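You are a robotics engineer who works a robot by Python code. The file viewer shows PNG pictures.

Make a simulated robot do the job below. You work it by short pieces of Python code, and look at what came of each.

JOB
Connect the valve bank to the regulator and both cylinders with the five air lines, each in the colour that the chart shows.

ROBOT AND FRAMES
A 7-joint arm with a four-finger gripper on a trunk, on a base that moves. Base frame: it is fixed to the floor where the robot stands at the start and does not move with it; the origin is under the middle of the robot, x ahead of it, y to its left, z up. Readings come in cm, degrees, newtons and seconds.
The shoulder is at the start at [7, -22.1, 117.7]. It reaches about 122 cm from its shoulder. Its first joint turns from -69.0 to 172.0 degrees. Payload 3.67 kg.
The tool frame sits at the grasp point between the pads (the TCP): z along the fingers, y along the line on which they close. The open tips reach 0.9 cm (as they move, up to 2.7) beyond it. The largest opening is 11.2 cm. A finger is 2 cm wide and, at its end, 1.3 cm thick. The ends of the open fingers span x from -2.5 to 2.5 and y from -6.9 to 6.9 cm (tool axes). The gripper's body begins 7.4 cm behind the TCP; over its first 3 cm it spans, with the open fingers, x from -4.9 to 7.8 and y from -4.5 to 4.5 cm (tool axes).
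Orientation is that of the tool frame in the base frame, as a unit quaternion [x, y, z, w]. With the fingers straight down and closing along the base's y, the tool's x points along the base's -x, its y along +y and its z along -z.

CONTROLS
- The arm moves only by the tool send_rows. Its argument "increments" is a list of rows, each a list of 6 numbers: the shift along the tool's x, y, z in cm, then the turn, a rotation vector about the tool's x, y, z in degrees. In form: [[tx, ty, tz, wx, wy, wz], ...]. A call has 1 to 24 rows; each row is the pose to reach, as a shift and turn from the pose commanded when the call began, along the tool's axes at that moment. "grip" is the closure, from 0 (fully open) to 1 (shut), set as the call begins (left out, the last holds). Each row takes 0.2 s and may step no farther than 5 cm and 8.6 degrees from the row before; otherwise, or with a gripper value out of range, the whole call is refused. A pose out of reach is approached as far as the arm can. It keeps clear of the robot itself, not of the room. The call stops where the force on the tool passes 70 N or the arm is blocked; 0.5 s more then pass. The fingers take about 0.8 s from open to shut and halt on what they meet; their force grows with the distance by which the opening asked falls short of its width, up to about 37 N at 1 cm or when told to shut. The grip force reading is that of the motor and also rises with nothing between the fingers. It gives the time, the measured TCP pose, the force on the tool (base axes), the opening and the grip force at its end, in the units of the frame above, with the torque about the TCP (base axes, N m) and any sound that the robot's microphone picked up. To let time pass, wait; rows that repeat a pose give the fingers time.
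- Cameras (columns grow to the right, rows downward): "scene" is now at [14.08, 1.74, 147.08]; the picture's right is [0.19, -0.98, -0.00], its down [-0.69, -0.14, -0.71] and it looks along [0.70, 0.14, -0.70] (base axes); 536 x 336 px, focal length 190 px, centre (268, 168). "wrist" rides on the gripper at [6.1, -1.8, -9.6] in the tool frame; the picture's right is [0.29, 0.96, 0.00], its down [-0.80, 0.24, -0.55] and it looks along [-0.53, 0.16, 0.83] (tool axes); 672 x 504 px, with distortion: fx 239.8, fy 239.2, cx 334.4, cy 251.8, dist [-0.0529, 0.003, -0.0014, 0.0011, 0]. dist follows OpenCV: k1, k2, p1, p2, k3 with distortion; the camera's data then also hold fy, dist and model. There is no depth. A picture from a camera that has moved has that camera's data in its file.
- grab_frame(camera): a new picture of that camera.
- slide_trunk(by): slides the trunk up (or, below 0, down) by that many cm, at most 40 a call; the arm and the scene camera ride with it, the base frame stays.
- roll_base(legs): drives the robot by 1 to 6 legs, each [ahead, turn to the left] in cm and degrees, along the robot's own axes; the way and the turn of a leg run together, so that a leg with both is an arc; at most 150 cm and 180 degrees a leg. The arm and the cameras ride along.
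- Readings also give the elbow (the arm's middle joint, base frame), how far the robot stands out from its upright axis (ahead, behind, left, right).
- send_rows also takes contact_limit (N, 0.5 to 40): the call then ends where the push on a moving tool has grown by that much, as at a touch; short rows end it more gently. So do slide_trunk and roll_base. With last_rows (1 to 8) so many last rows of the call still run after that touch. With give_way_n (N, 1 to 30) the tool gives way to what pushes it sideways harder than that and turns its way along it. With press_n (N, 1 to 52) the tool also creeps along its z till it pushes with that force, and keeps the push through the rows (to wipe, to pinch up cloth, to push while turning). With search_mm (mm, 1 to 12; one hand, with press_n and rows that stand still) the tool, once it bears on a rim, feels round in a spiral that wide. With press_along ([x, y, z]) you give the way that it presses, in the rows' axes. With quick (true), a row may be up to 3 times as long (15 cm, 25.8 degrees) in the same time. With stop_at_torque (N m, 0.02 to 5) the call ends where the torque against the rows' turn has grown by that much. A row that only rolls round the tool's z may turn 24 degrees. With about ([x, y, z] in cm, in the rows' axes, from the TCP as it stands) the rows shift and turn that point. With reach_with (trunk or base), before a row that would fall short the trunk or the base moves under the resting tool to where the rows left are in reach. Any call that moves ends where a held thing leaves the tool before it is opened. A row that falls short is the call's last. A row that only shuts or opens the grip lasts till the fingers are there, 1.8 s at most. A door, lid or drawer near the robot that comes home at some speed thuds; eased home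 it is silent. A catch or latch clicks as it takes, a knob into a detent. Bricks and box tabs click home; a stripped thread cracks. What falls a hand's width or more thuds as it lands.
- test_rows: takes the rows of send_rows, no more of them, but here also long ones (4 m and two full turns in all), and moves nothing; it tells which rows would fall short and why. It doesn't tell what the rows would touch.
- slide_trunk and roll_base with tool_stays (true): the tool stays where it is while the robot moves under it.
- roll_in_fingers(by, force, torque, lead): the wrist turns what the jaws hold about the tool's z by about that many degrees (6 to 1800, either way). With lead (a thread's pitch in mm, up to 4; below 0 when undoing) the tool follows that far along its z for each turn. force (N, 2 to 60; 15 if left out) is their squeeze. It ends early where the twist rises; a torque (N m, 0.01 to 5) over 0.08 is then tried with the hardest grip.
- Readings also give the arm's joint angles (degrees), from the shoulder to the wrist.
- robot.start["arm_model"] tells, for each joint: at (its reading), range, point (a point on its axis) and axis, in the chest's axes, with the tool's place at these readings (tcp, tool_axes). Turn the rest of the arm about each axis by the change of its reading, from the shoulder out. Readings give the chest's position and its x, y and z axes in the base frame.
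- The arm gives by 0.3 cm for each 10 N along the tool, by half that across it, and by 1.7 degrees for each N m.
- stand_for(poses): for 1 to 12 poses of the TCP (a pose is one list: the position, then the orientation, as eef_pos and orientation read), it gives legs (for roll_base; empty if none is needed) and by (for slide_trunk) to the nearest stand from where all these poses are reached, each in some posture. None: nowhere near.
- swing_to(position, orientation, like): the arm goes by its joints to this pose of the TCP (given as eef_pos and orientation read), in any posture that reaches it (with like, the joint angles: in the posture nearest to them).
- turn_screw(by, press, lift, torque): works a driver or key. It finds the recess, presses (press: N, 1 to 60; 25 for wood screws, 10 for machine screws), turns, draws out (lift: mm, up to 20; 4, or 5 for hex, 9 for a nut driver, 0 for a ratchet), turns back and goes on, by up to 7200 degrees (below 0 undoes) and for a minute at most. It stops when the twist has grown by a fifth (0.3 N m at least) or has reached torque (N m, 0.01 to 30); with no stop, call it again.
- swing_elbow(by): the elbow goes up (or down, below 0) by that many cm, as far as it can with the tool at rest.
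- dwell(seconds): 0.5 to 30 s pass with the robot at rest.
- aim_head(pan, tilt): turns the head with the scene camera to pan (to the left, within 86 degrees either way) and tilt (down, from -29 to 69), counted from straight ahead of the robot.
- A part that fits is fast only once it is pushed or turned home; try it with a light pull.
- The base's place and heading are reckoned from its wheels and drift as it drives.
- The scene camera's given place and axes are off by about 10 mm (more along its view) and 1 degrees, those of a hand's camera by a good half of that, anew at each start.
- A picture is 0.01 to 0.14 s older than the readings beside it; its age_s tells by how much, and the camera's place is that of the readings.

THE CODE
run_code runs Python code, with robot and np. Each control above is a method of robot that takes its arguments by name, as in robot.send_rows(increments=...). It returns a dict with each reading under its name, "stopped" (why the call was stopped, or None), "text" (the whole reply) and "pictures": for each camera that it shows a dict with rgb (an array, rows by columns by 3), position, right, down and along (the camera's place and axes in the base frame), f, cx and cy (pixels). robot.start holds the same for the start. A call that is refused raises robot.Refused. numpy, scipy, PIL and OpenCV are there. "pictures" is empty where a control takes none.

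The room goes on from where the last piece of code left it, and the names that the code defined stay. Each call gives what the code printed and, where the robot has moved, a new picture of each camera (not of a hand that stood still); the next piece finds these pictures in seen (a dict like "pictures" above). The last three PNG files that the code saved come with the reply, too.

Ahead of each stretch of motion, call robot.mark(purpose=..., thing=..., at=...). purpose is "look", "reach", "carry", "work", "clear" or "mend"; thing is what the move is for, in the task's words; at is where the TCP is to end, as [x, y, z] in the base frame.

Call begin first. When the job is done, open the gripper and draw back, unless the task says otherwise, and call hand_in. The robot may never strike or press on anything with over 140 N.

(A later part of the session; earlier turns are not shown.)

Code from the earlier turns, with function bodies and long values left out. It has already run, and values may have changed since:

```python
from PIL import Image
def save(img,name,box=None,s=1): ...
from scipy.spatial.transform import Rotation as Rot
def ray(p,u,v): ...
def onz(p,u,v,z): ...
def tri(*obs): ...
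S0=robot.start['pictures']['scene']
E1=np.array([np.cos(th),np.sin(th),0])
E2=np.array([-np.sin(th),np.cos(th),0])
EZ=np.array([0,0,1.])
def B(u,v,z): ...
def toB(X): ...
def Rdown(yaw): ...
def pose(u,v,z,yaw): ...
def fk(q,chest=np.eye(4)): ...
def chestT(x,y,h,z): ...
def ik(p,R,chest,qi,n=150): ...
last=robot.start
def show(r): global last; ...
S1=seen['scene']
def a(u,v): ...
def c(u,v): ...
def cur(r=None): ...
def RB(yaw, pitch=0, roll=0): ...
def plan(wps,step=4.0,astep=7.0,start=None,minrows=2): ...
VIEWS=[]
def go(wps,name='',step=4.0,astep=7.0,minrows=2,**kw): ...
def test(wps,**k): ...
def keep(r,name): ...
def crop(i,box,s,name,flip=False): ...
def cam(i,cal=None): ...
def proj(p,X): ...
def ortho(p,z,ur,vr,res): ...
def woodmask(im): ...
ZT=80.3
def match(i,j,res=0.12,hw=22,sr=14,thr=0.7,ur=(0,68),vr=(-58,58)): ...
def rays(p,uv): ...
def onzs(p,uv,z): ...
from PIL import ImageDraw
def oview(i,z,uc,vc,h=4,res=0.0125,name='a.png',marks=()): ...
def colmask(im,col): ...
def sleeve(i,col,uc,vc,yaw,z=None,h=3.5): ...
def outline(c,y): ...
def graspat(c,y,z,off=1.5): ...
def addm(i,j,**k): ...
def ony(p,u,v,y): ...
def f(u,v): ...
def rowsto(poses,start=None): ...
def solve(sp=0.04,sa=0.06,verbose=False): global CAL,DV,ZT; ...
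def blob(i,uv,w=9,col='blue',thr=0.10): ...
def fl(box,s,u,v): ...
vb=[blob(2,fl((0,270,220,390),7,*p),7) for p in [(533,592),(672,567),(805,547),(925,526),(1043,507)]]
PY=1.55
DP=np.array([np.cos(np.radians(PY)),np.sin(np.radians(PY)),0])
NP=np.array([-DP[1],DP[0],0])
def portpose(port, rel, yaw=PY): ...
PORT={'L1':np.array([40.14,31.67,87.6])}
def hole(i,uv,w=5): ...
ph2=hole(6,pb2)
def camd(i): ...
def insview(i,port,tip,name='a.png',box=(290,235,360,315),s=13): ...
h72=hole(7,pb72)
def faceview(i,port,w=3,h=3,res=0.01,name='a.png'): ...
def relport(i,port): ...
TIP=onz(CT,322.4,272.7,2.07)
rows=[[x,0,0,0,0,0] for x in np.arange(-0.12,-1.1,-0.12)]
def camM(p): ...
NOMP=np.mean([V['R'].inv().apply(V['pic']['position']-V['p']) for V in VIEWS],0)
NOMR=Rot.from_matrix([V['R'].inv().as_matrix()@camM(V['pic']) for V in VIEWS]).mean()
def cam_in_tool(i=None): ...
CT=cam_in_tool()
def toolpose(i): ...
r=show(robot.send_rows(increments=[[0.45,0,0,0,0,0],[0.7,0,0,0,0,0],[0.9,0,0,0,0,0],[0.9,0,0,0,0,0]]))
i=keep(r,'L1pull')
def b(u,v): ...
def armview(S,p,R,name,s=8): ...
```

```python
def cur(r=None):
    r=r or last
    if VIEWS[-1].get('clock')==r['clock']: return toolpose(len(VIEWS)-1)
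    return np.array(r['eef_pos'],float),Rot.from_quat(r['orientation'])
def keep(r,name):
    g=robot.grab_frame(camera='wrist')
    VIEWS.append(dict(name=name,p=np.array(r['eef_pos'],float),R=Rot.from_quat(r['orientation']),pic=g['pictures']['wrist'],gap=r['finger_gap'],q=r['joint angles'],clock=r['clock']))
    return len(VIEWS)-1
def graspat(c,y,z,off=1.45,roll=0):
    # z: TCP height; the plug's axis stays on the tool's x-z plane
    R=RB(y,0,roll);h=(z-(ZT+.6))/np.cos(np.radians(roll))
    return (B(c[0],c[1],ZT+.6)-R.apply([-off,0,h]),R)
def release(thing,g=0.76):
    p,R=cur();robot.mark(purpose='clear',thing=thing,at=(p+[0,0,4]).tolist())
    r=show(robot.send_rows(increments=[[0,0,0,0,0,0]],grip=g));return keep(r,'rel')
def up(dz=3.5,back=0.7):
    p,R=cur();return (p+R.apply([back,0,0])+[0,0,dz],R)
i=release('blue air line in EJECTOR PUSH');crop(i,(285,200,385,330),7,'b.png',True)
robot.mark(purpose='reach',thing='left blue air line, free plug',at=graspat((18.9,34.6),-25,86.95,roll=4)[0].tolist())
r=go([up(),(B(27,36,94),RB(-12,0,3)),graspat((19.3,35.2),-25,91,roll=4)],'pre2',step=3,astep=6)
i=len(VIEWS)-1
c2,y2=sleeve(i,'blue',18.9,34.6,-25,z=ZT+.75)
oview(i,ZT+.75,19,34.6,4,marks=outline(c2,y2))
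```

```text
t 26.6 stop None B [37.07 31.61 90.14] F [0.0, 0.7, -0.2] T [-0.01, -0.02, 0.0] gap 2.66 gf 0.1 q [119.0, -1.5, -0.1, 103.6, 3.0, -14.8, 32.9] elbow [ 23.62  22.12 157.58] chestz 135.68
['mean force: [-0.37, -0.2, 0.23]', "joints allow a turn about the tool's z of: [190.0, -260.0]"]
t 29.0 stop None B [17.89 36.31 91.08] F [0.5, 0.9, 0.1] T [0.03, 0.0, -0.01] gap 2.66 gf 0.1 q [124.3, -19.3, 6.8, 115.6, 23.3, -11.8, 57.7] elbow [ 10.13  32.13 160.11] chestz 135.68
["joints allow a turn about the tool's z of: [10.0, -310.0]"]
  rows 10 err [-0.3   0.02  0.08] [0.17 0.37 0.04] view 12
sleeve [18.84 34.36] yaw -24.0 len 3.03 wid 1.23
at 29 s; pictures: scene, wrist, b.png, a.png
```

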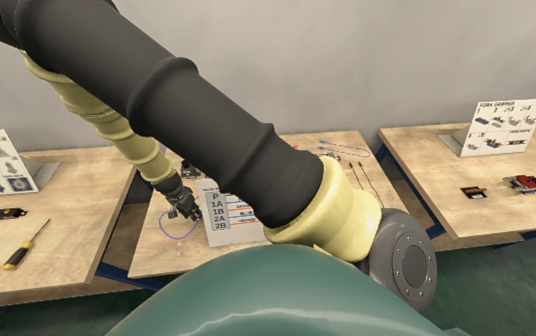

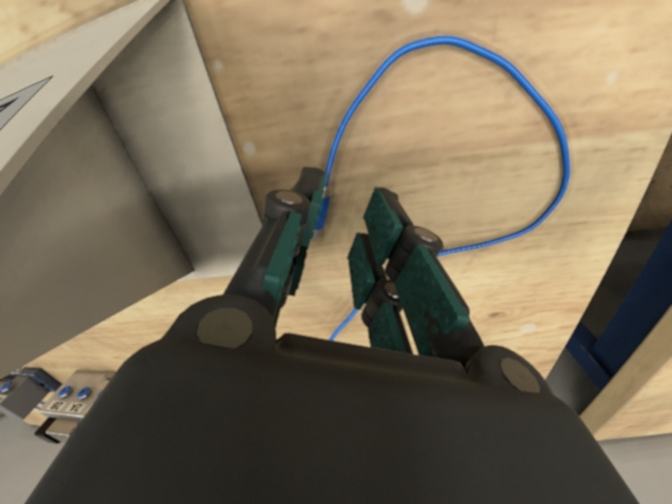

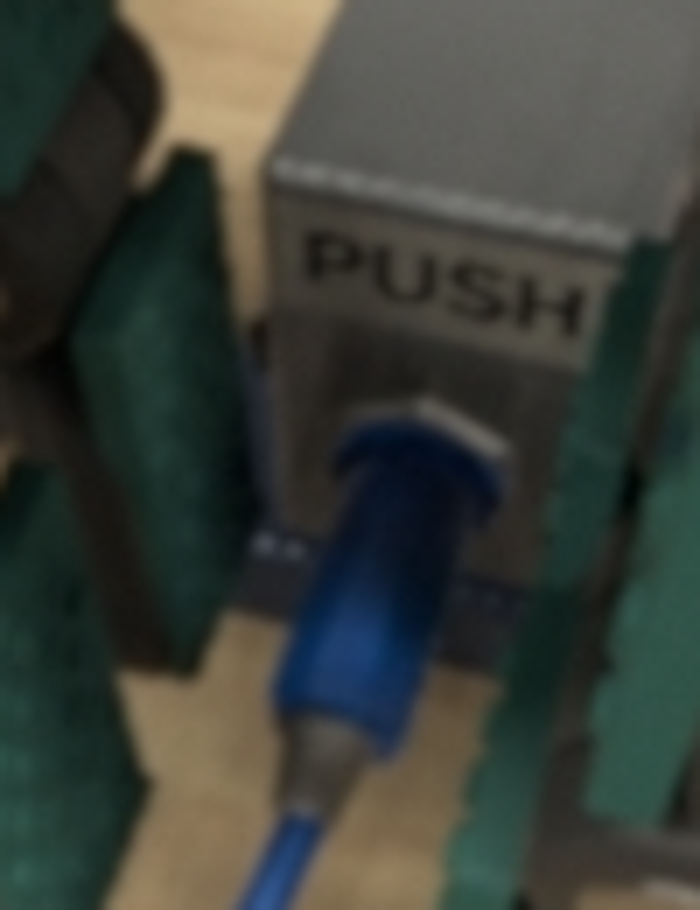

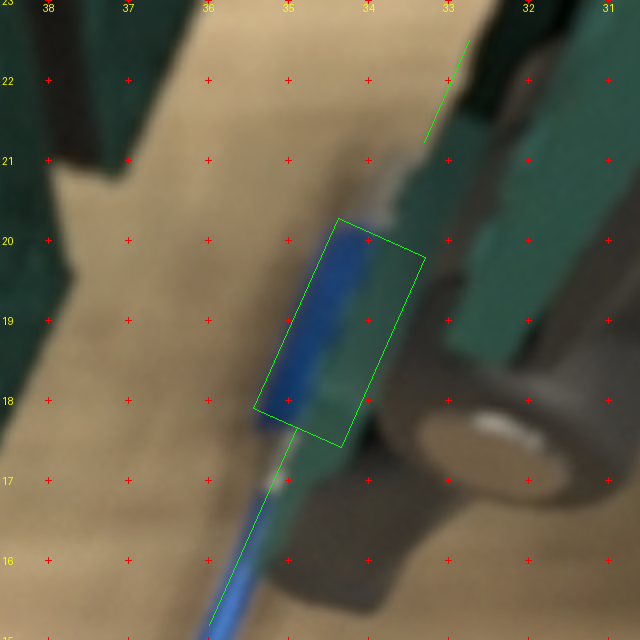

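```python
def colmask(im,col):
    f=im.astype(np.float32)+5;R,G,Bl=f[...,0],f[...,1],f[...,2]
    if col=='blue': return ((Bl-R)/(Bl+R)>0.12)&((Bl-G)/(Bl+G)>0.05)
    if col=='orange': return (R-G)/(R+G)>0.24
    return (f.mean(2)<85)&((G-R)/(G+R)<0.08)
r=go([graspat((18.88,34.42),-24,86.98,roll=4)],'g2',step=1.0,contact_limit=5)
i=len(VIEWS)-1
c2,y2=sleeve(i,'blue',18.9,34.4,-24,z=ZT+.75)
oview(i,ZT+.75,19,34.4,4,marks=outline(c2,y2))
print(toB(cur()[0]),relport(i,np.r_[c2,ZT+.6]))
```

```text
t 31.2 stop None B [17.72 34.94 87.16] F [-0.1, -0.5, 0.1] T [-0.01, 0.0, 0.01] gap 2.66 gf 0.1 q [119.6, -18.7, 6.0, 114.8, 23.1, -7.9, 56.7] elbow [ 12.15  33.18 156.99] chestz 135.67
["joints allow a turn about the tool's z of: [50.0, -320.0]"]
  rows 6 err [ 0.16 -0.18  0.18] [0.14 0.08 0.47] view 13
sleeve [18.8  34.46] yaw -20.7 len 2.74 wid 1.15
[17.62 35.09 87.03] [-1.34  0.08  2.35]
at 31 s; pictures: scene, wrist, a.png
```

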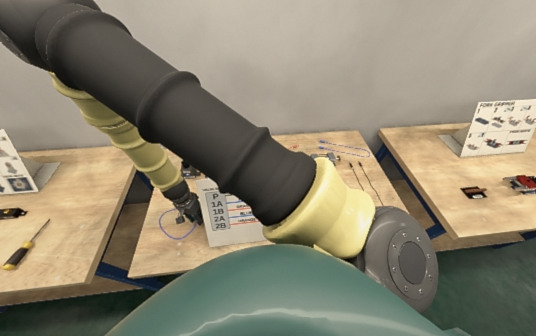

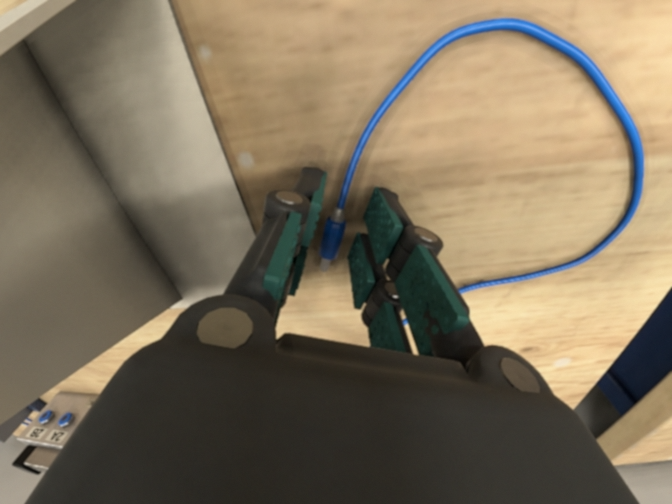

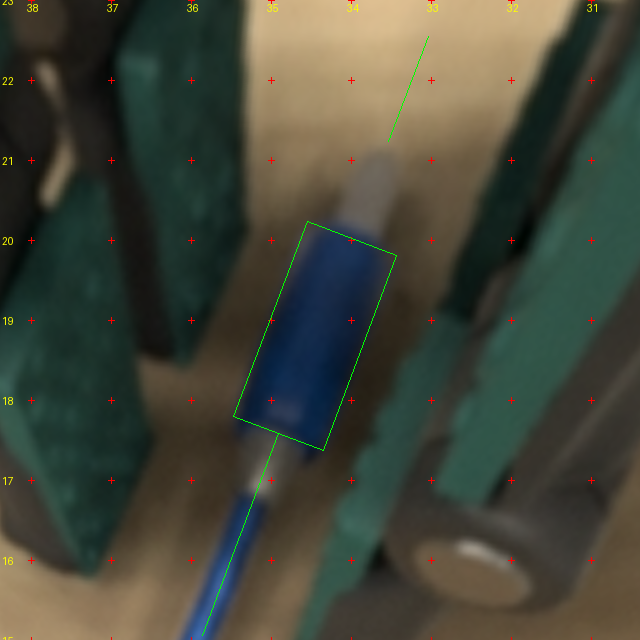

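```python
r=show(robot.send_rows(increments=[[0.15,0,0.1,0,0,0]]*3,grip=1))
i=keep(r,'grip2');print(toB(cur()[0]))
def tipview(i,tip,name='a.png',ref=5):
    box=(305,205,360,290);s=11;ims=[]
    for k,tp in ((ref,TIP0),(i,tip)):
        im=Image.fromarray((255*(VIEWS[k]['pic']['rgb']/255.)**0.7).astype(np.uint8)).crop(box);im=im.resize((im.width*s,im.height*s),Image.BICUBIC);d=ImageDraw.Draw(im)
        T=lambda uv:[((u+.5-box[0])*s,(v+.5-box[1])*s) for u,v in uv];t=np.linspace(0,2*np.pi,40)
        for dx,rad,co in ((0,.17,(255,0,0)),(1.2,.6,(255,255,0)),(3.8,.6,(255,255,0))):
            d.line(T(proj(CT,[tp+[dx,0,0]+rad*np.array([0,np.cos(a_),np.sin(a_)]) for a_ in t])),fill=co)
        ims.append(np.array(im))
    Image.fromarray(np.concatenate(ims,1)).save(name)
TIP0=onz(CT,322.4,272.7,2.07)
zt=relport(i,np.r_[c2,ZT+.6]);print(zt,TIP0)
tipview(i,np.array([zt[0]-2.45,TIP0[1],zt[2]]))
for k in (12,13):
    print(k,[ (blob(k,uv,9,thr=0.08)) for uv in ([(66,392),(86,394)] if k==12 else [(47,417),(67,420)])])
crop(13,(0,380,110,480),9,'b.png',True)
```

```text
t 32.0 stop None B [17.48 35.   86.88] F [-0.5, -0.5, -0.1] T [-0.01, 0.02, 0.04] gap 1.2 gf 36.5 q [119.6, -19.1, 6.1, 114.9, 23.1, -7.6, 56.7] elbow [ 11.74  33.52 156.73] chestz 135.68
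['mean force: [-0.2, -0.66, 0.92]', "joints allow a turn about the tool's z of: [50.0, -320.0]"]
[17.52 34.99 86.87]
[-1.38  0.2   2.19] [-3.85  0.21  2.07]
12 [array([ 64.02, 390.96]), array([ 82.78, 392.27])]
13 [array([ 44.99, 416.24]), array([ 64.65, 418.9 ])]
at 32 s; pictures: scene, wrist, a.png, b.png
```

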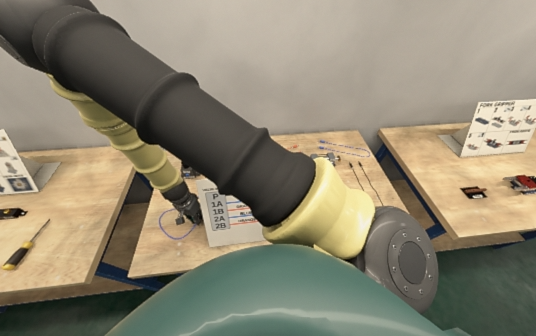

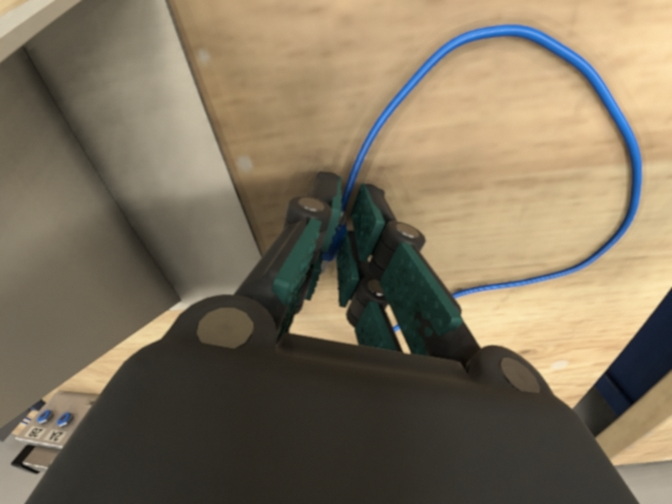

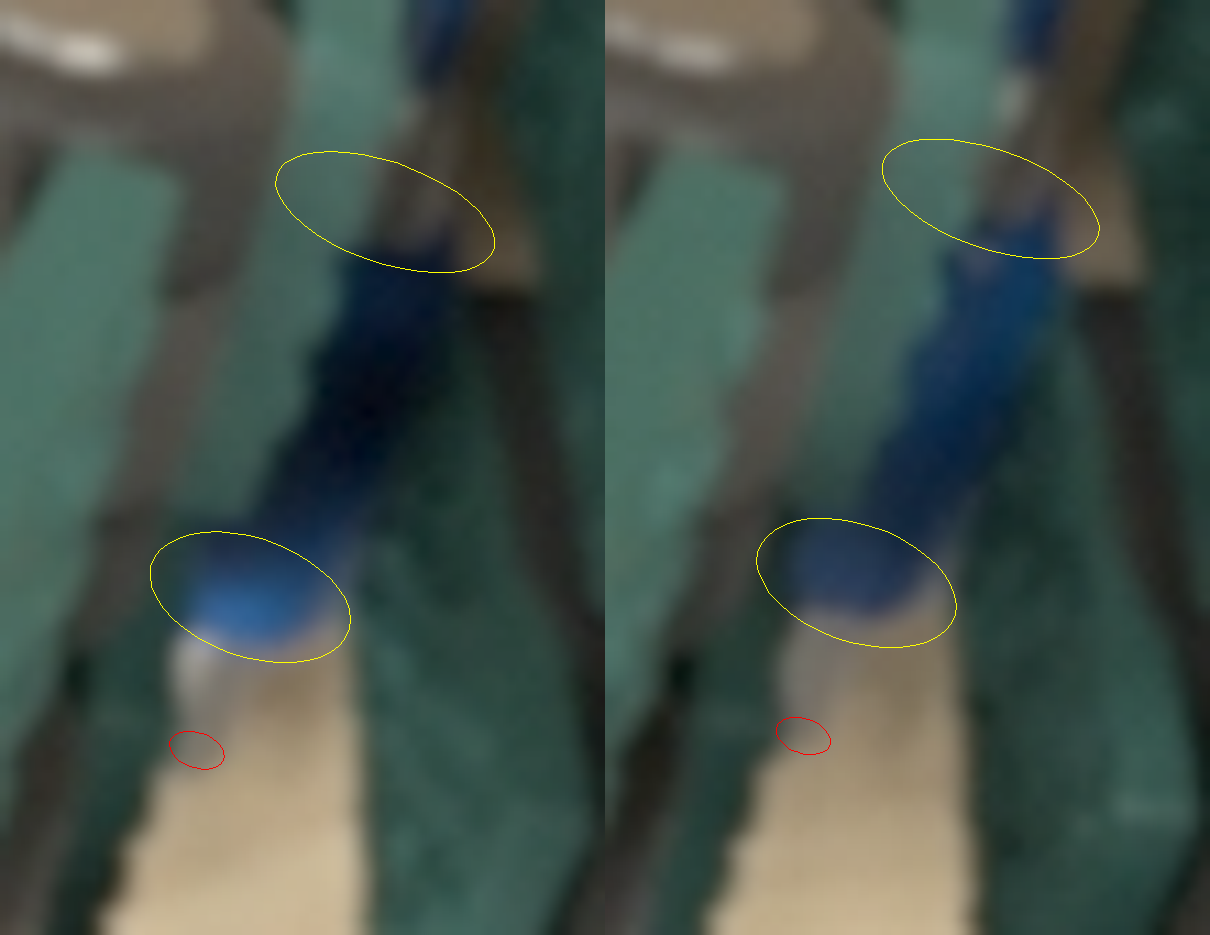

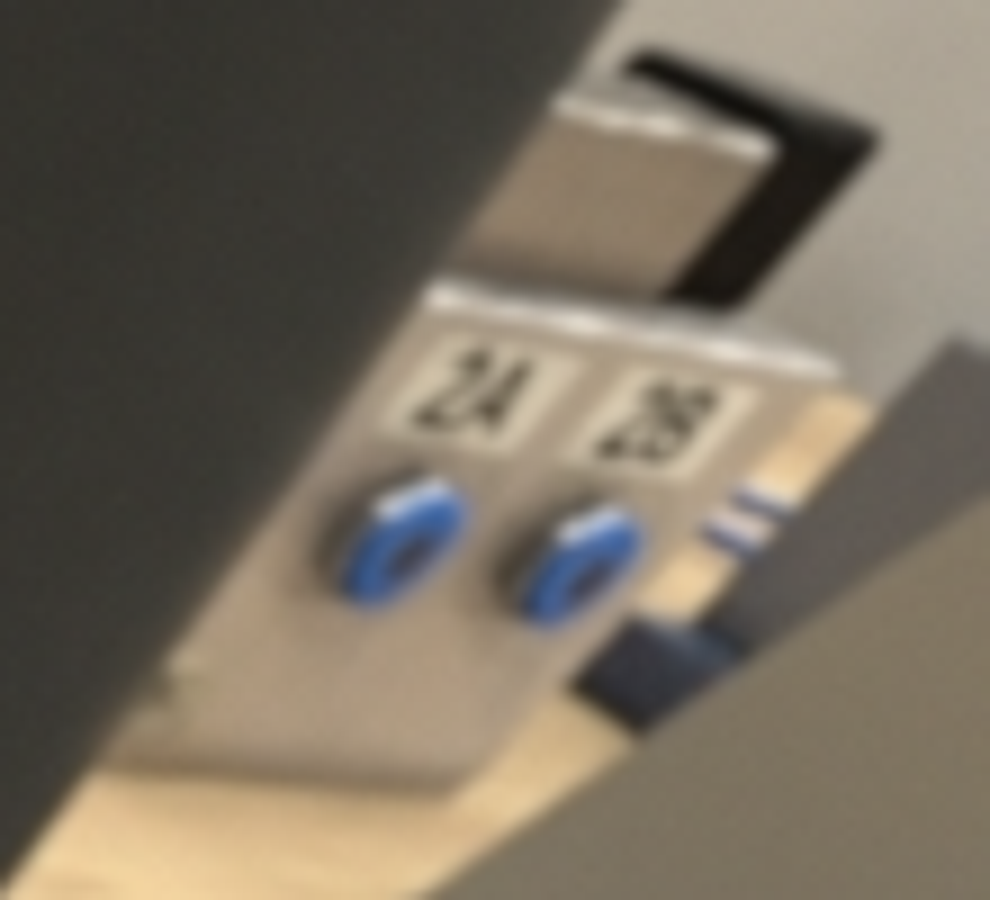

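```python
TIP=np.array([-3.78,0.21,2.19])
PORT['2A']=toB(onz(camd(2),*vb[3],88.08));print(PORT['2A'])
PORT['2A']=np.array([40.75,-4.6,88.08])
robot.mark(purpose='carry',thing='blue air line to valve bank 2A',at=portpose(PORT['2A'],TIP+[1.1,0,0])[0].tolist())
r=go([(B(19,35.6,90),RB(-22,0,4)),(B(26,35,93),RB(-20,0,2)),(B(31.5,27,94),RB(-20)),(B(31.8,8,93),RB(-10)),portpose(PORT['2A'],(-8.3,0.7,3))],'2Aa',step=3.5,astep=6)
i=len(VIEWS)-1;crop(i,(200,240,380,350),7,'a.png',True)
```

```text
[40.91 -4.73 88.08]
t 36.3 stop None B [32.58 -5.51 91.23] F [-0.8, -0.4, -0.1] T [0.02, 0.03, -0.01] gap 1.2 gf 36.8 q [128.7, 27.4, -21.1, 126.8, -12.6, 3.2, 13.2] elbow [ 31.52  -4.8  161.67] chestz 135.5
["joints allow a turn about the tool's z of: [270.0, -270.0]"]
  rows 17 err [0.1  0.04 0.15] [-0.02  0.11  0.04] view 15
at 36 s; pictures: scene, wrist, a.png
```

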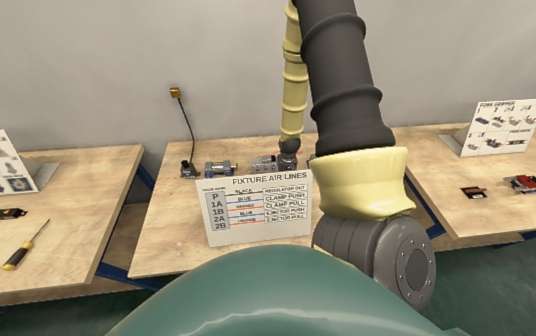

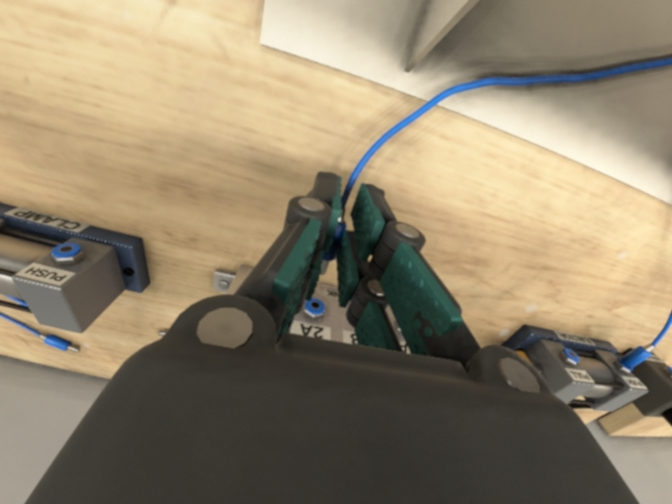

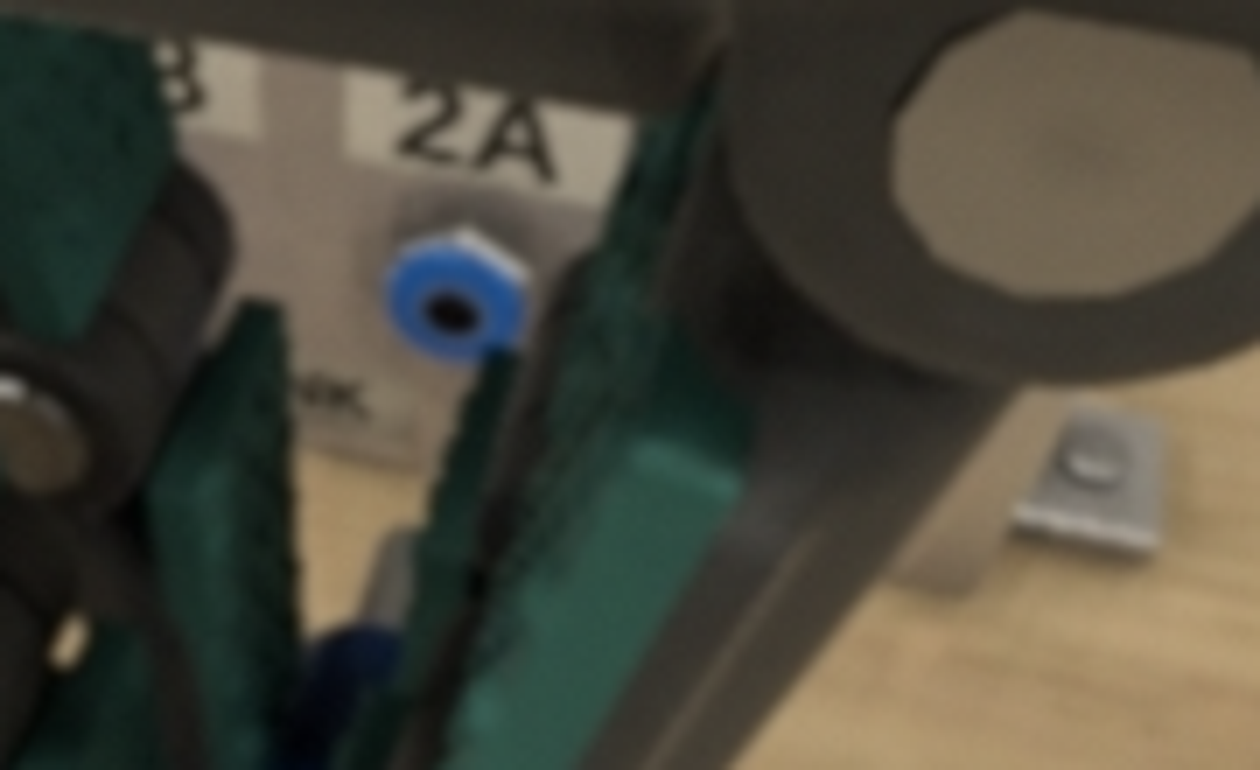

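```python
addm(2,15,thr=0.8,res=0.1,ur=(20,42),vr=(-25,40));addm(7,15,thr=0.8,res=0.08,ur=(20,42),vr=(-25,40));addm(4,13,thr=0.8,res=0.06,ur=(0,40),vr=(20,58));addm(3,12,thr=0.8,res=0.06,ur=(0,40),vr=(20,58));addm(12,13,thr=0.8,res=0.06,ur=(0,40),vr=(20,58));solve(0.04,0.07,verbose=True);CT=cam_in_tool()
h15=hole(15,fl((200,240,380,350),7,455,313));print(h15)
h13=np.array(fl((0,380,110,480),9,415,555))
for z in (87.9,88.08,88.3): print(z,toB(onz(camd(15),*h15,z)))
X,e=tri((camd(15),*h15),(camd(13),*h13));print(toB(X),e)
X,e=tri((camd(15),*h15),(camd(2),*vb[3]));print(toB(X),e)
hR=hole(15,blob(15,(66,251),17));print(hR,toB(onz(camd(15),*hR,88.08)))
print('L2',toB(onz(camd(7),*h72,88.08)),toB(tri((camd(6),*ph2),(camd(7),*h72),(camd(15),*hole(15,blob(15,(571,356),10),3)))[0]))
TIP0=onz(CT,322.4,272.7,2.07);print(TIP0)
tipview(15,TIP,ref=6)
```

```text
(2, 15) 45
(7, 15) 36
(4, 13) 62
(3, 12) 84
(12, 13) 82
CAL [-0.12  0.4  -0.52 -0.54 -0.06  0.45] ZT 84.074 sd [0.06 0.05 0.05 0.03 0.05 0.06 0.03] n 886 rms px 0.14
   1 [-0.    0.01 -0.03  0.01 -0.01  0.  ]
   2 [ 0.    0.05  0.04 -0.03  0.13  0.01]
   3 [ 0.03 -0.07  0.04 -0.05  0.07 -0.04]
   4 [ 0.   -0.08  0.   -0.    0.06  0.06]
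   6 [ 0.   -0.04 -0.02 -0.02 -0.   -0.  ]
   7 [ 0.03  0.03 -0.05 -0.05 -0.03 -0.02]
   12 [-0.    0.03  0.04 -0.01 -0.1   0.06]
   13 [-0.09  0.07 -0.02  0.06 -0.02 -0.03]
   15 [ 0.02  0.   -0.    0.09 -0.1  -0.03]
[314.95 304.55]
87.9 [40.51 -4.66 87.9 ]
88.08 [40.32 -4.7  88.08]
88.3 [40.09 -4.74 88.3 ]
[40.26 -4.71 88.13] [0.01 0.01]
[40.48 -4.69 88.09] [0.11 0.11]
[ 65.85 248.46] [ 40.66 -23.15  88.08]
L2 [39.86 22.72 88.08] [39.59 22.8  88.13]
[-3.81  0.19  2.07]
at 36 s; pictures: a.png
```

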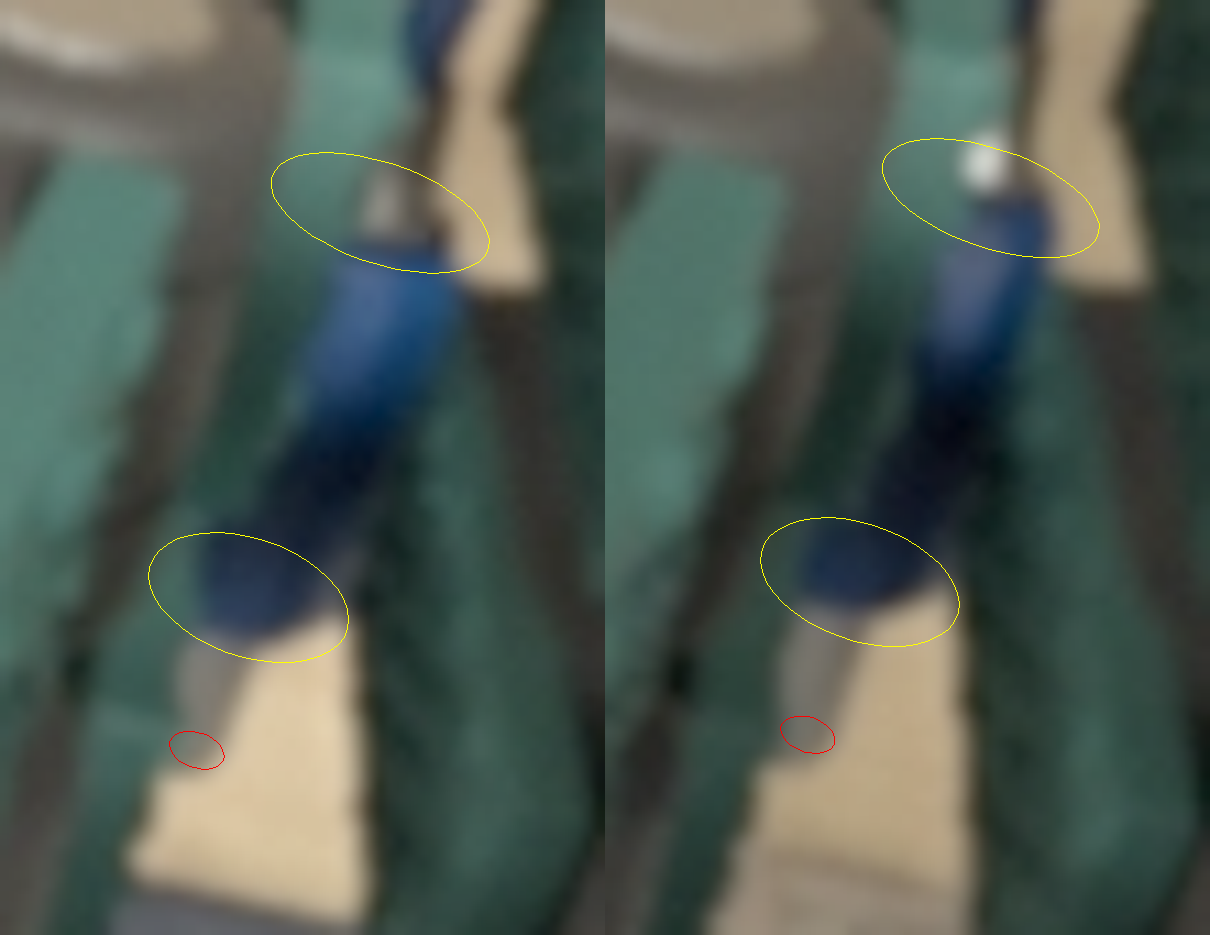

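```python
PORT['2A']=toB(onz(camd(15),*h15,88.1));PORT['R1']=toB(onz(camd(15),*hR,88.1));PORT['L2']=toB(onz(camd(7),*h72,88.1))
TIP=onz(CT,322.6,271.6,2.1);print(TIP)
DPB=DP[0]*E1+DP[1]*E2
def tippose(port,tip,depth,pitch=0,dyaw=0):
    R=RB(PY+dyaw,pitch);return (B(*port)+depth*DPB-R.apply(tip),R)
def insview(i,port,tip,name='a.png',box=(290,235,360,315),s=13):
    im=Image.fromarray((255*(VIEWS[i]['pic']['rgb']/255.)**0.7).astype(np.uint8)).crop(box);im=im.resize((im.width*s,im.height*s),Image.BICUBIC);d=ImageDraw.Draw(im)
    T=lambda uv:[((u+.5-box[0])*s,(v+.5-box[1])*s) for u,v in uv]
    t=np.linspace(0,2*np.pi,40)
    for rad in (0.27,0.8):
        d.line(T(proj(camd(i),[B(*(port+rad*(np.cos(a_)*NP+np.sin(a_)*EZ))) for a_ in t])),fill=(255,255,0))
    d.line(T(proj(CT,[tip+0.17*np.array([0,np.cos(a_),np.sin(a_)]) for a_ in t])),fill=(255,0,0))
    im.save(name)
    p,R=toolpose(i);e=toB(p+R.apply(tip))-port
    print('tip - port: depth %.2f left %.2f up %.2f'%(e@DP,e@NP,e[2]))
r=go([tippose(PORT['2A'],TIP,-0.8,3.5)],'2Ab',step=1.5)
i=len(VIEWS)-1;addm(15,i,thr=0.8,res=0.06,ur=(20,42),vr=(-30,20));solve(0.04,0.07);CT=cam_in_tool();insview(i,PORT['2A'],TIP)
```

```text
[-3.74  0.18  2.1 ]
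t 37.5 stop None B [36.1  -4.9  90.61] F [-0.3, 0.4, -0.3] T [0.04, -0.01, -0.01] gap 1.2 gf 37.0 q [128.1, 28.8, -19.4, 120.8, -12.6, -5.2, 13.0] elbow [ 32.03  -5.68 160.47] chestz 135.5
["joints allow a turn about the tool's z of: [240.0, -240.0]"]
  rows 4 err [0.16 0.15 0.19] [ 0.09 -0.35  0.16] view 16
(15, 16) 171
CAL [-0.14  0.42 -0.51 -0.51 -0.03  0.39] ZT 84.072 sd [0.06 0.05 0.05 0.03 0.04 0.05 0.03] n 1057 rms px 0.139
tip - port: depth -0.70 left 0.09 up 0.18
at 38 s; pictures: scene, wrist, a.png
```

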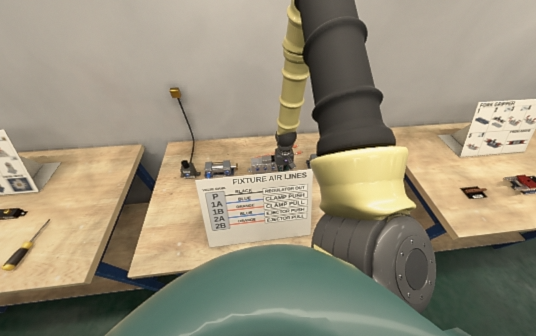

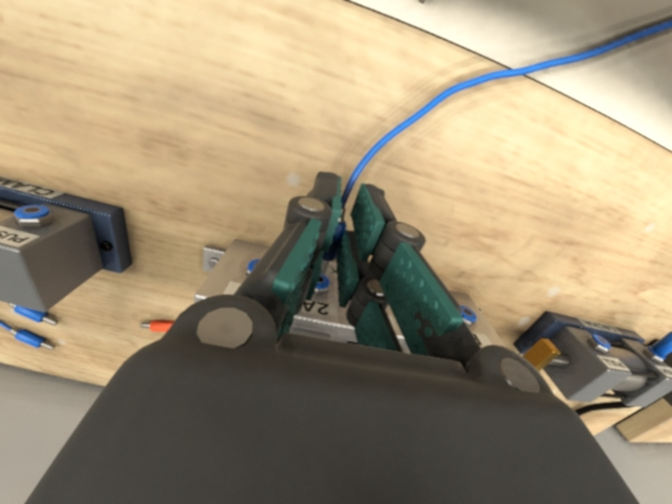

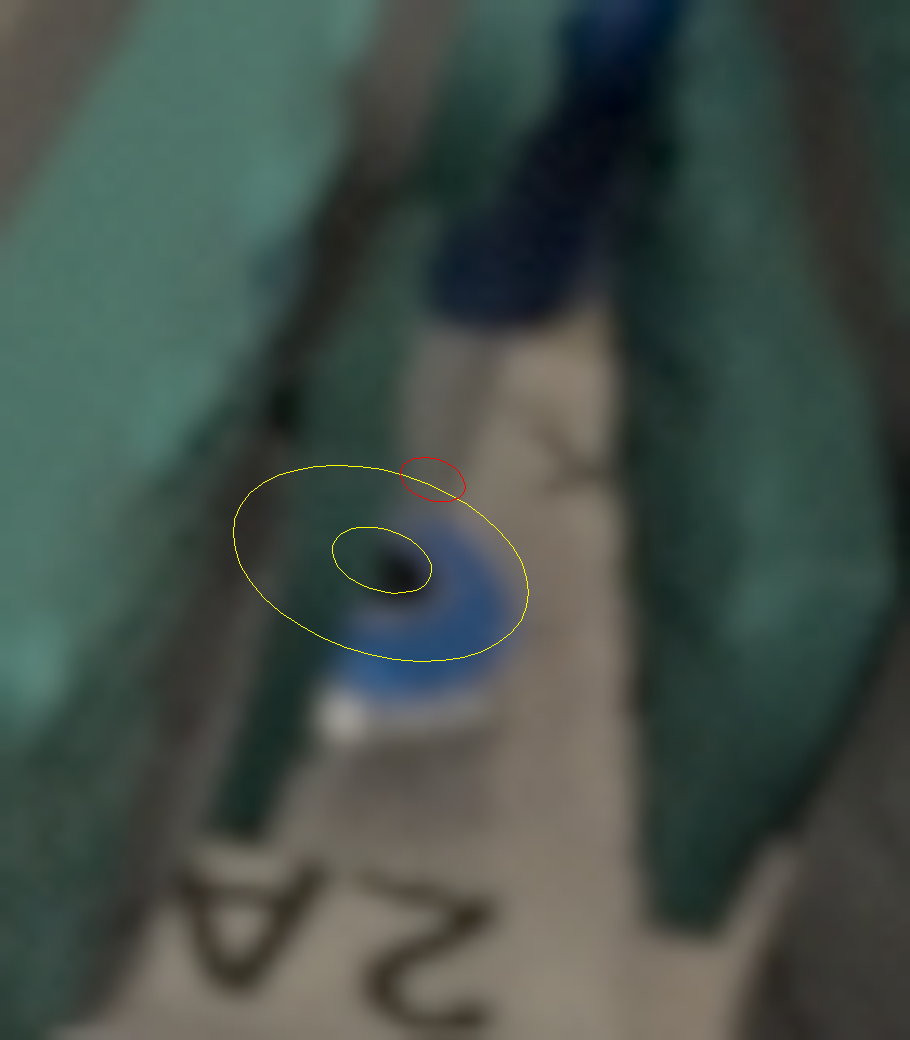

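```python
h16=np.array([290+385/13-.5,235+571/13-.5])
print(toB(tri((camd(15),*h15),(camd(16),*h16))[0]),toB(tri((camd(15),*h15),(camd(16),*h16),(camd(13),*h13))[0]))
hR2=hole(16,(32,212),5);print(hR2,toB(tri((camd(15),*hR),(camd(16),*hR2))[0]))
PORT['2A']=toB(onz(camd(16),*h16,88.05));print(PORT['2A'])
def depthof(port,tip):
    p,R=cur();e=toB(p+R.apply(tip))-port;return e@DP
def ease(port,tip,to=0.85,lim=6,st=0.13):
    p,R=cur();d0=depthof(port,tip)
    ds=[d0,d0+0.1]+list(np.arange(d0+0.1+st,to+1e-6,st))
    r=show(robot.send_rows(increments=rowsto([(B(*port)+d*DPB-R.apply(tip),R) for d in ds]),contact_limit=lim))
    i=keep(r,'ease');insview(i,port,tip);return r
robot.mark(purpose='work',thing='push blue air line into 2A',at=tippose(PORT['2A'],TIP,1.15,3.5)[0].tolist())
r=ease(PORT['2A'],TIP)
```

```text
[40.37 -4.69 88.1 ] [40.32 -4.7  88.14]
[ 31.93 209.3 ] [ 40.71 -23.12  88.12]
[40.41 -4.66 88.05]
t 40.8 stop stopped in row 13: the force on the tool changed by as much as was asked; the commanded pose now lies on the row's line, as far along as the tool got B [37.15 -5.02 90.32] F [0.1, 0.8, 0.3] T [0.04, -0.02, 0.03] gap 1.2 gf 37.1 q [127.7, 29.3, -19.1, 119.1, -12.7, -6.4, 12.7] elbow [ 32.04  -6.3  160.56] chestz 135.5
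["joints allow a turn about the tool's z of: [240.0, -240.0]", "stopped in row 13: the force on the tool changed by as much as was asked; the commanded pose now lies on the row's line, as far along as the tool got"]
tip - port: depth 0.40 left 0.06 up -0.09
at 41 s; pictures: scene, wrist, a.png
```

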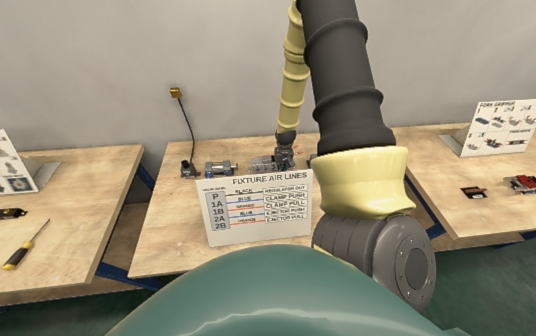

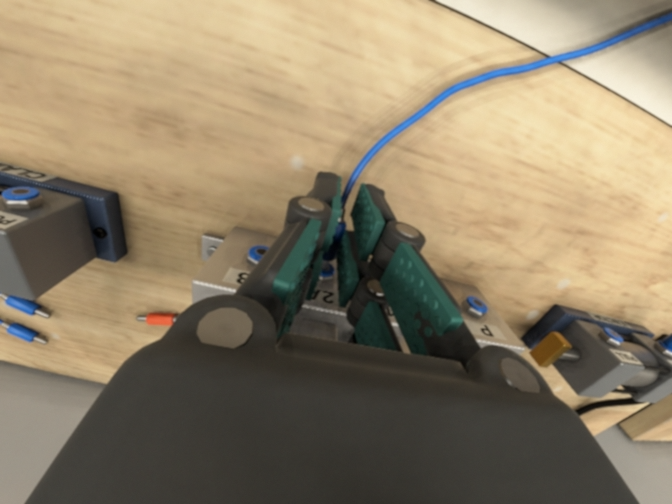

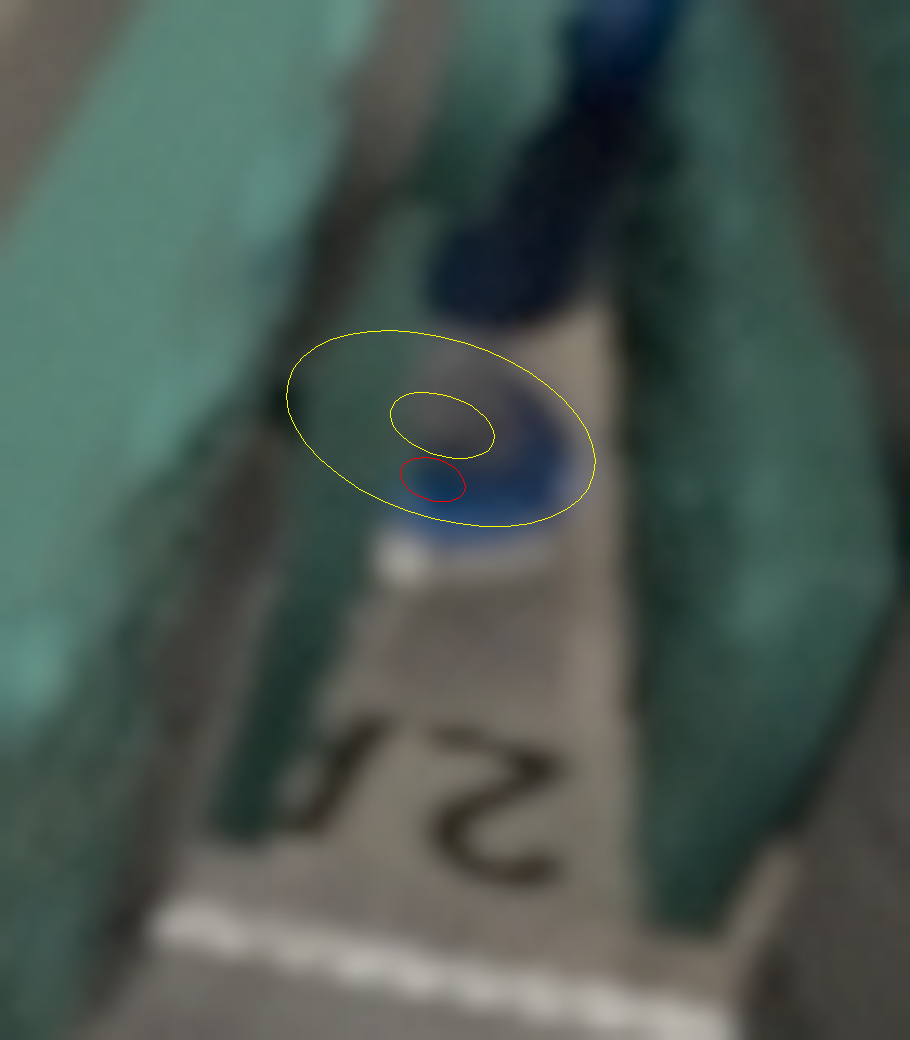

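```python
def push(port,tip,to=1.75,lim=25,st=0.15):
    p,R=cur();d0=depthof(port,tip);dt=R.inv().apply(DPB)
    n=int(np.ceil((to-d0)/st));rows=[np.r_[dt*x,0,0,0].round(3).tolist() for x in np.linspace(0,to-d0,n+1)[1:]]
    r=show(robot.send_rows(increments=rows,contact_limit=lim))
    i=keep(r,'push');insview(i,port,tip);return r
r=push(PORT['2A'],TIP)
```

```text
t 43.0 stop None B [38.07 -4.82 90.54] F [-11.9, -2.2, 1.1] T [-0.04, 0.3, -0.01] gap 1.2 gf 36.9 q [127.6, 29.8, -18.8, 117.6, -12.7, -8.6, 12.5] elbow [ 32.33  -6.32 160.05] chestz 135.67
["joints allow a turn about the tool's z of: [240.0, -240.0]", 'heard: snap']
tip - port: depth 1.24 left 0.09 up -0.03
at 43 s; pictures: scene, wrist, a.png
```

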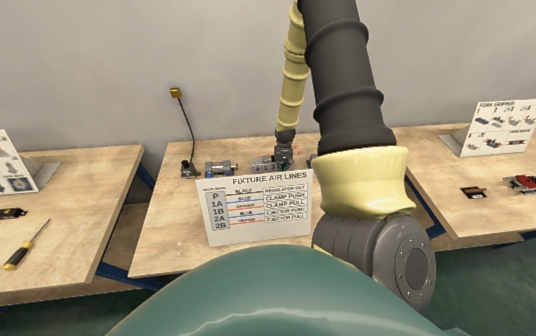

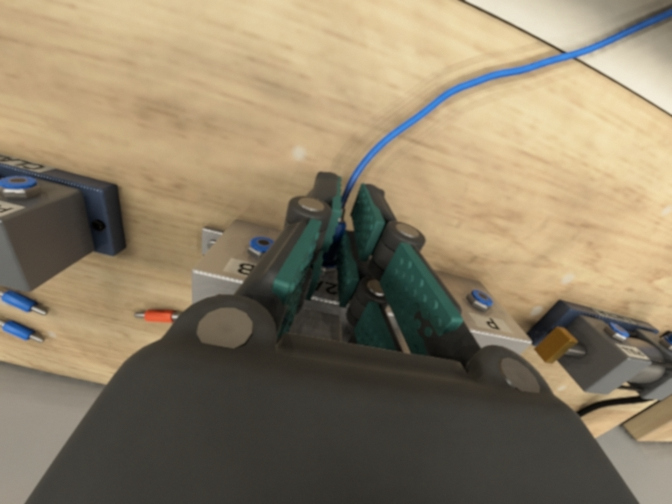

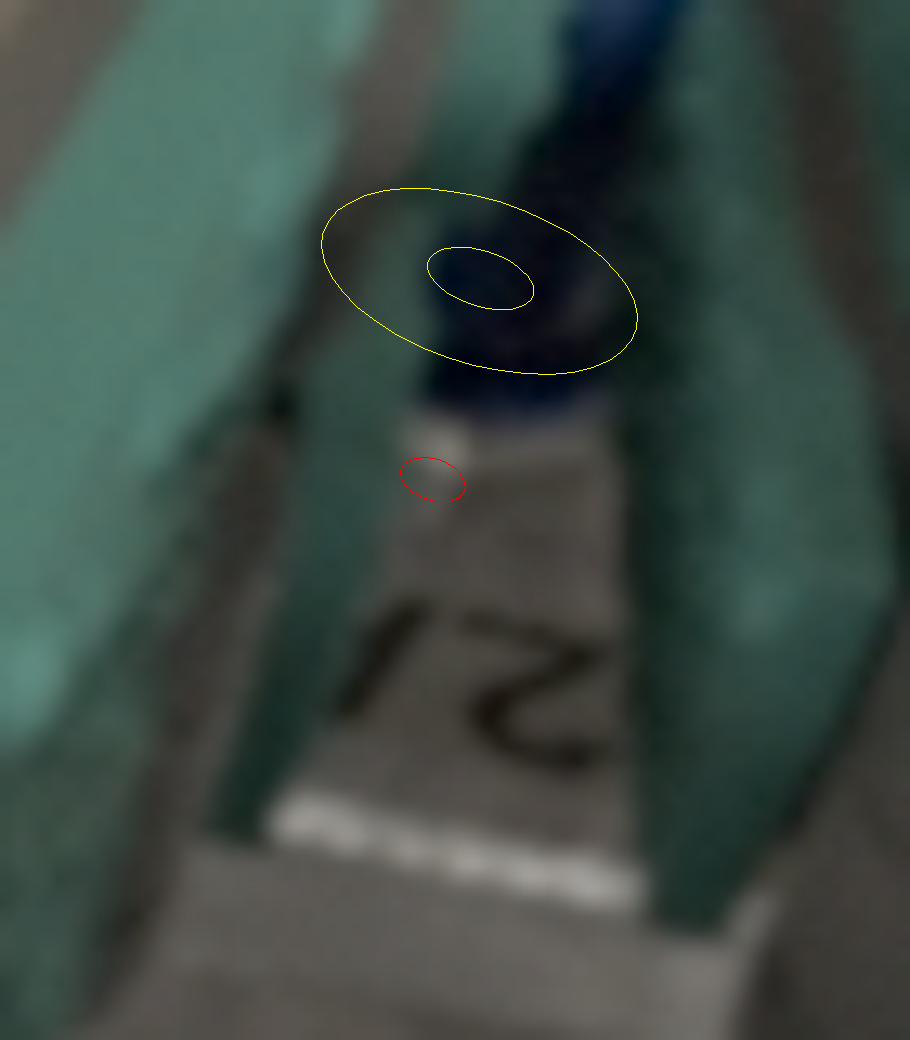

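```python
def pull(port,tip,back=0.85):
    p,R=cur();dt=-R.inv().apply(DPB)
    r=show(robot.send_rows(increments=[np.r_[dt*x,0,0,0].round(3).tolist() for x in (0.5*back,0.8*back,back,back)]))
    i=keep(r,'pull');F=np.array(r['wrist_force'])@DPB;print('pull %.1f N depth %.2f'%(F,depthof(port,tip)));return F
F=pull(PORT['2A'],TIP)
if F>2.5:
    i=release('blue air line in 2A');crop(i,(285,200,385,330),5,'b.png',True)
oview(0,ZT+.4,25,-36,25,0.05,'a.png')
```

```text
t 43.9 stop None B [37.91 -4.76 90.48] F [7.0, 1.5, 0.4] T [0.03, -0.11, -0.03] gap 1.2 gf 36.8 q [127.7, 29.4, -19.0, 118.4, -12.6, -6.8, 12.6] elbow [ 32.08  -5.98 160.16] chestz 135.56
["joints allow a turn about the tool's z of: [240.0, -240.0]"]
pull 7.1 N depth 1.29
t 45.4 stop None B [38.   -4.94 90.43] F [-0.7, -0.3, -0.1] T [0.01, 0.02, -0.01] gap 2.69 gf 0.0 q [127.8, 29.6, -19.0, 118.3, -12.6, -7.1, 12.5] elbow [ 32.15  -6.45 160.13] chestz 135.62
['mean force: [0.57, 0.55, -0.52]', "joints allow a turn about the tool's z of: [240.0, -240.0]"]
at 45 s; pictures: scene, wrist, b.png, a.png
```

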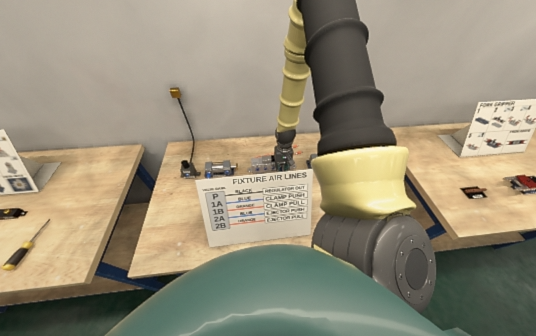

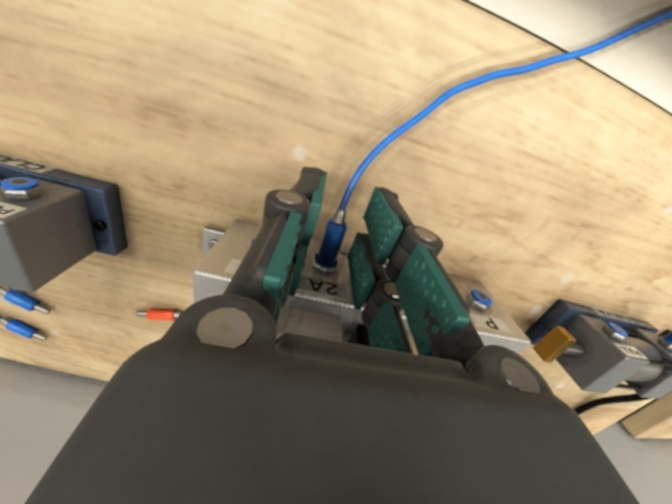

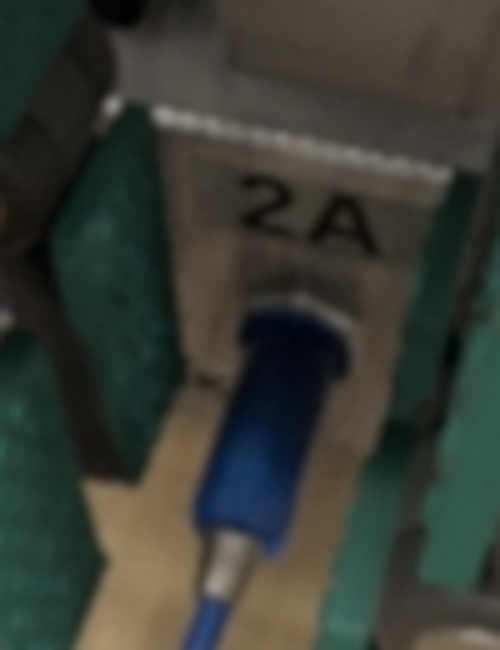

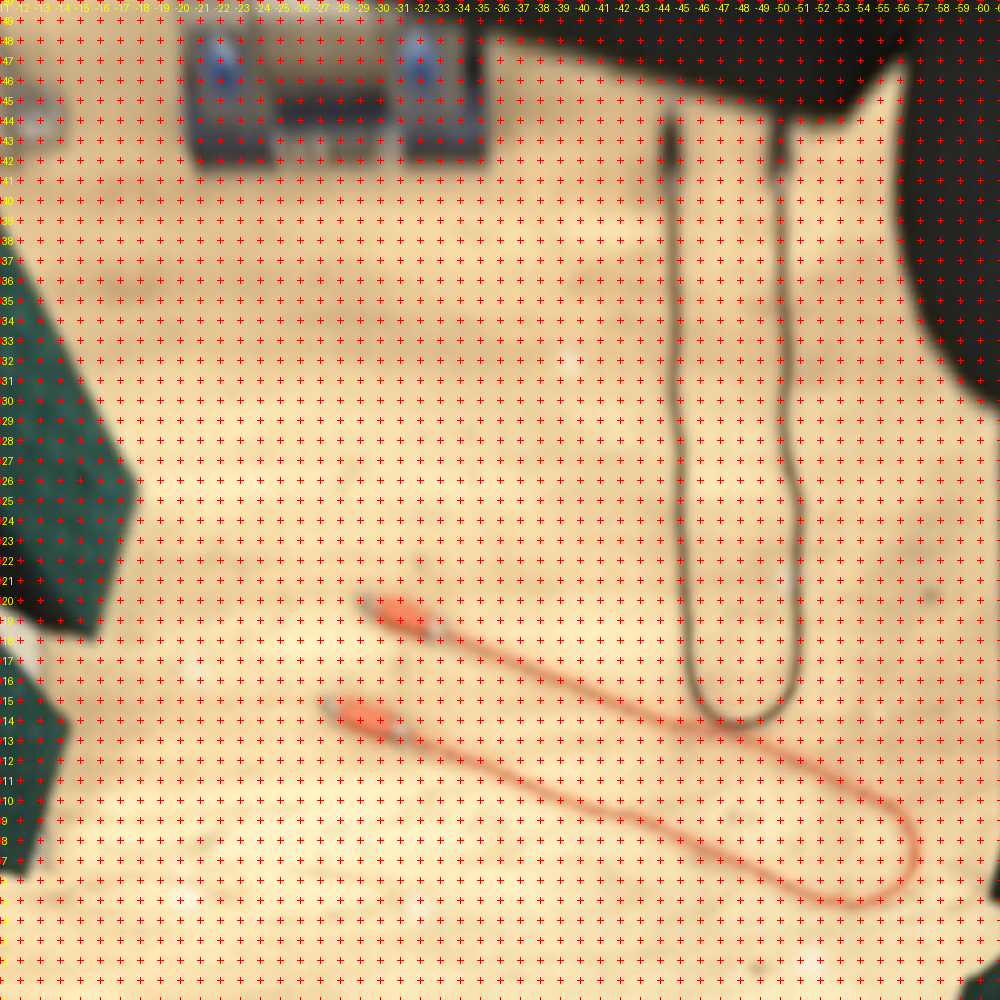

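```python
robot.mark(purpose='reach',thing='black air line, left plug',at=graspat((42.2,-44.7),1,86.85)[0].tolist())
r=go([up(3.8),(B(36,-14,97),RB(1.5)),(B(37,-37,96.5),RB(1.5)),graspat((42,-45),1,91.5)],'pre3',step=4)
i=len(VIEWS)-1
c3,y3=sleeve(i,'black',42.2,-44.7,1,z=ZT+.75)
oview(i,ZT+.75,42,-46,6,0.015,marks=outline(c3,y3))
```

```text
t 48.6 stop None B [ 40.63 -45.53  91.07] F [-0.6, 0.5, -0.3] T [0.0, -0.06, 0.0] gap 2.69 gf 0.0 q [159.4, 57.5, -57.7, 102.3, -24.0, -19.2, -15.2] elbow [ 21.94 -37.29 158.94] chestz 135.78
["joints allow a turn about the tool's z of: [260.0, -170.0]"]
  rows 14 err [ 0.21 -0.47 -0.43] [0.03 0.58 0.3 ] view 21
sleeve [ 41.69 -44.24] yaw 1.5 len 2.71 wid 1.2
at 49 s; pictures: scene, wrist, a.png
```

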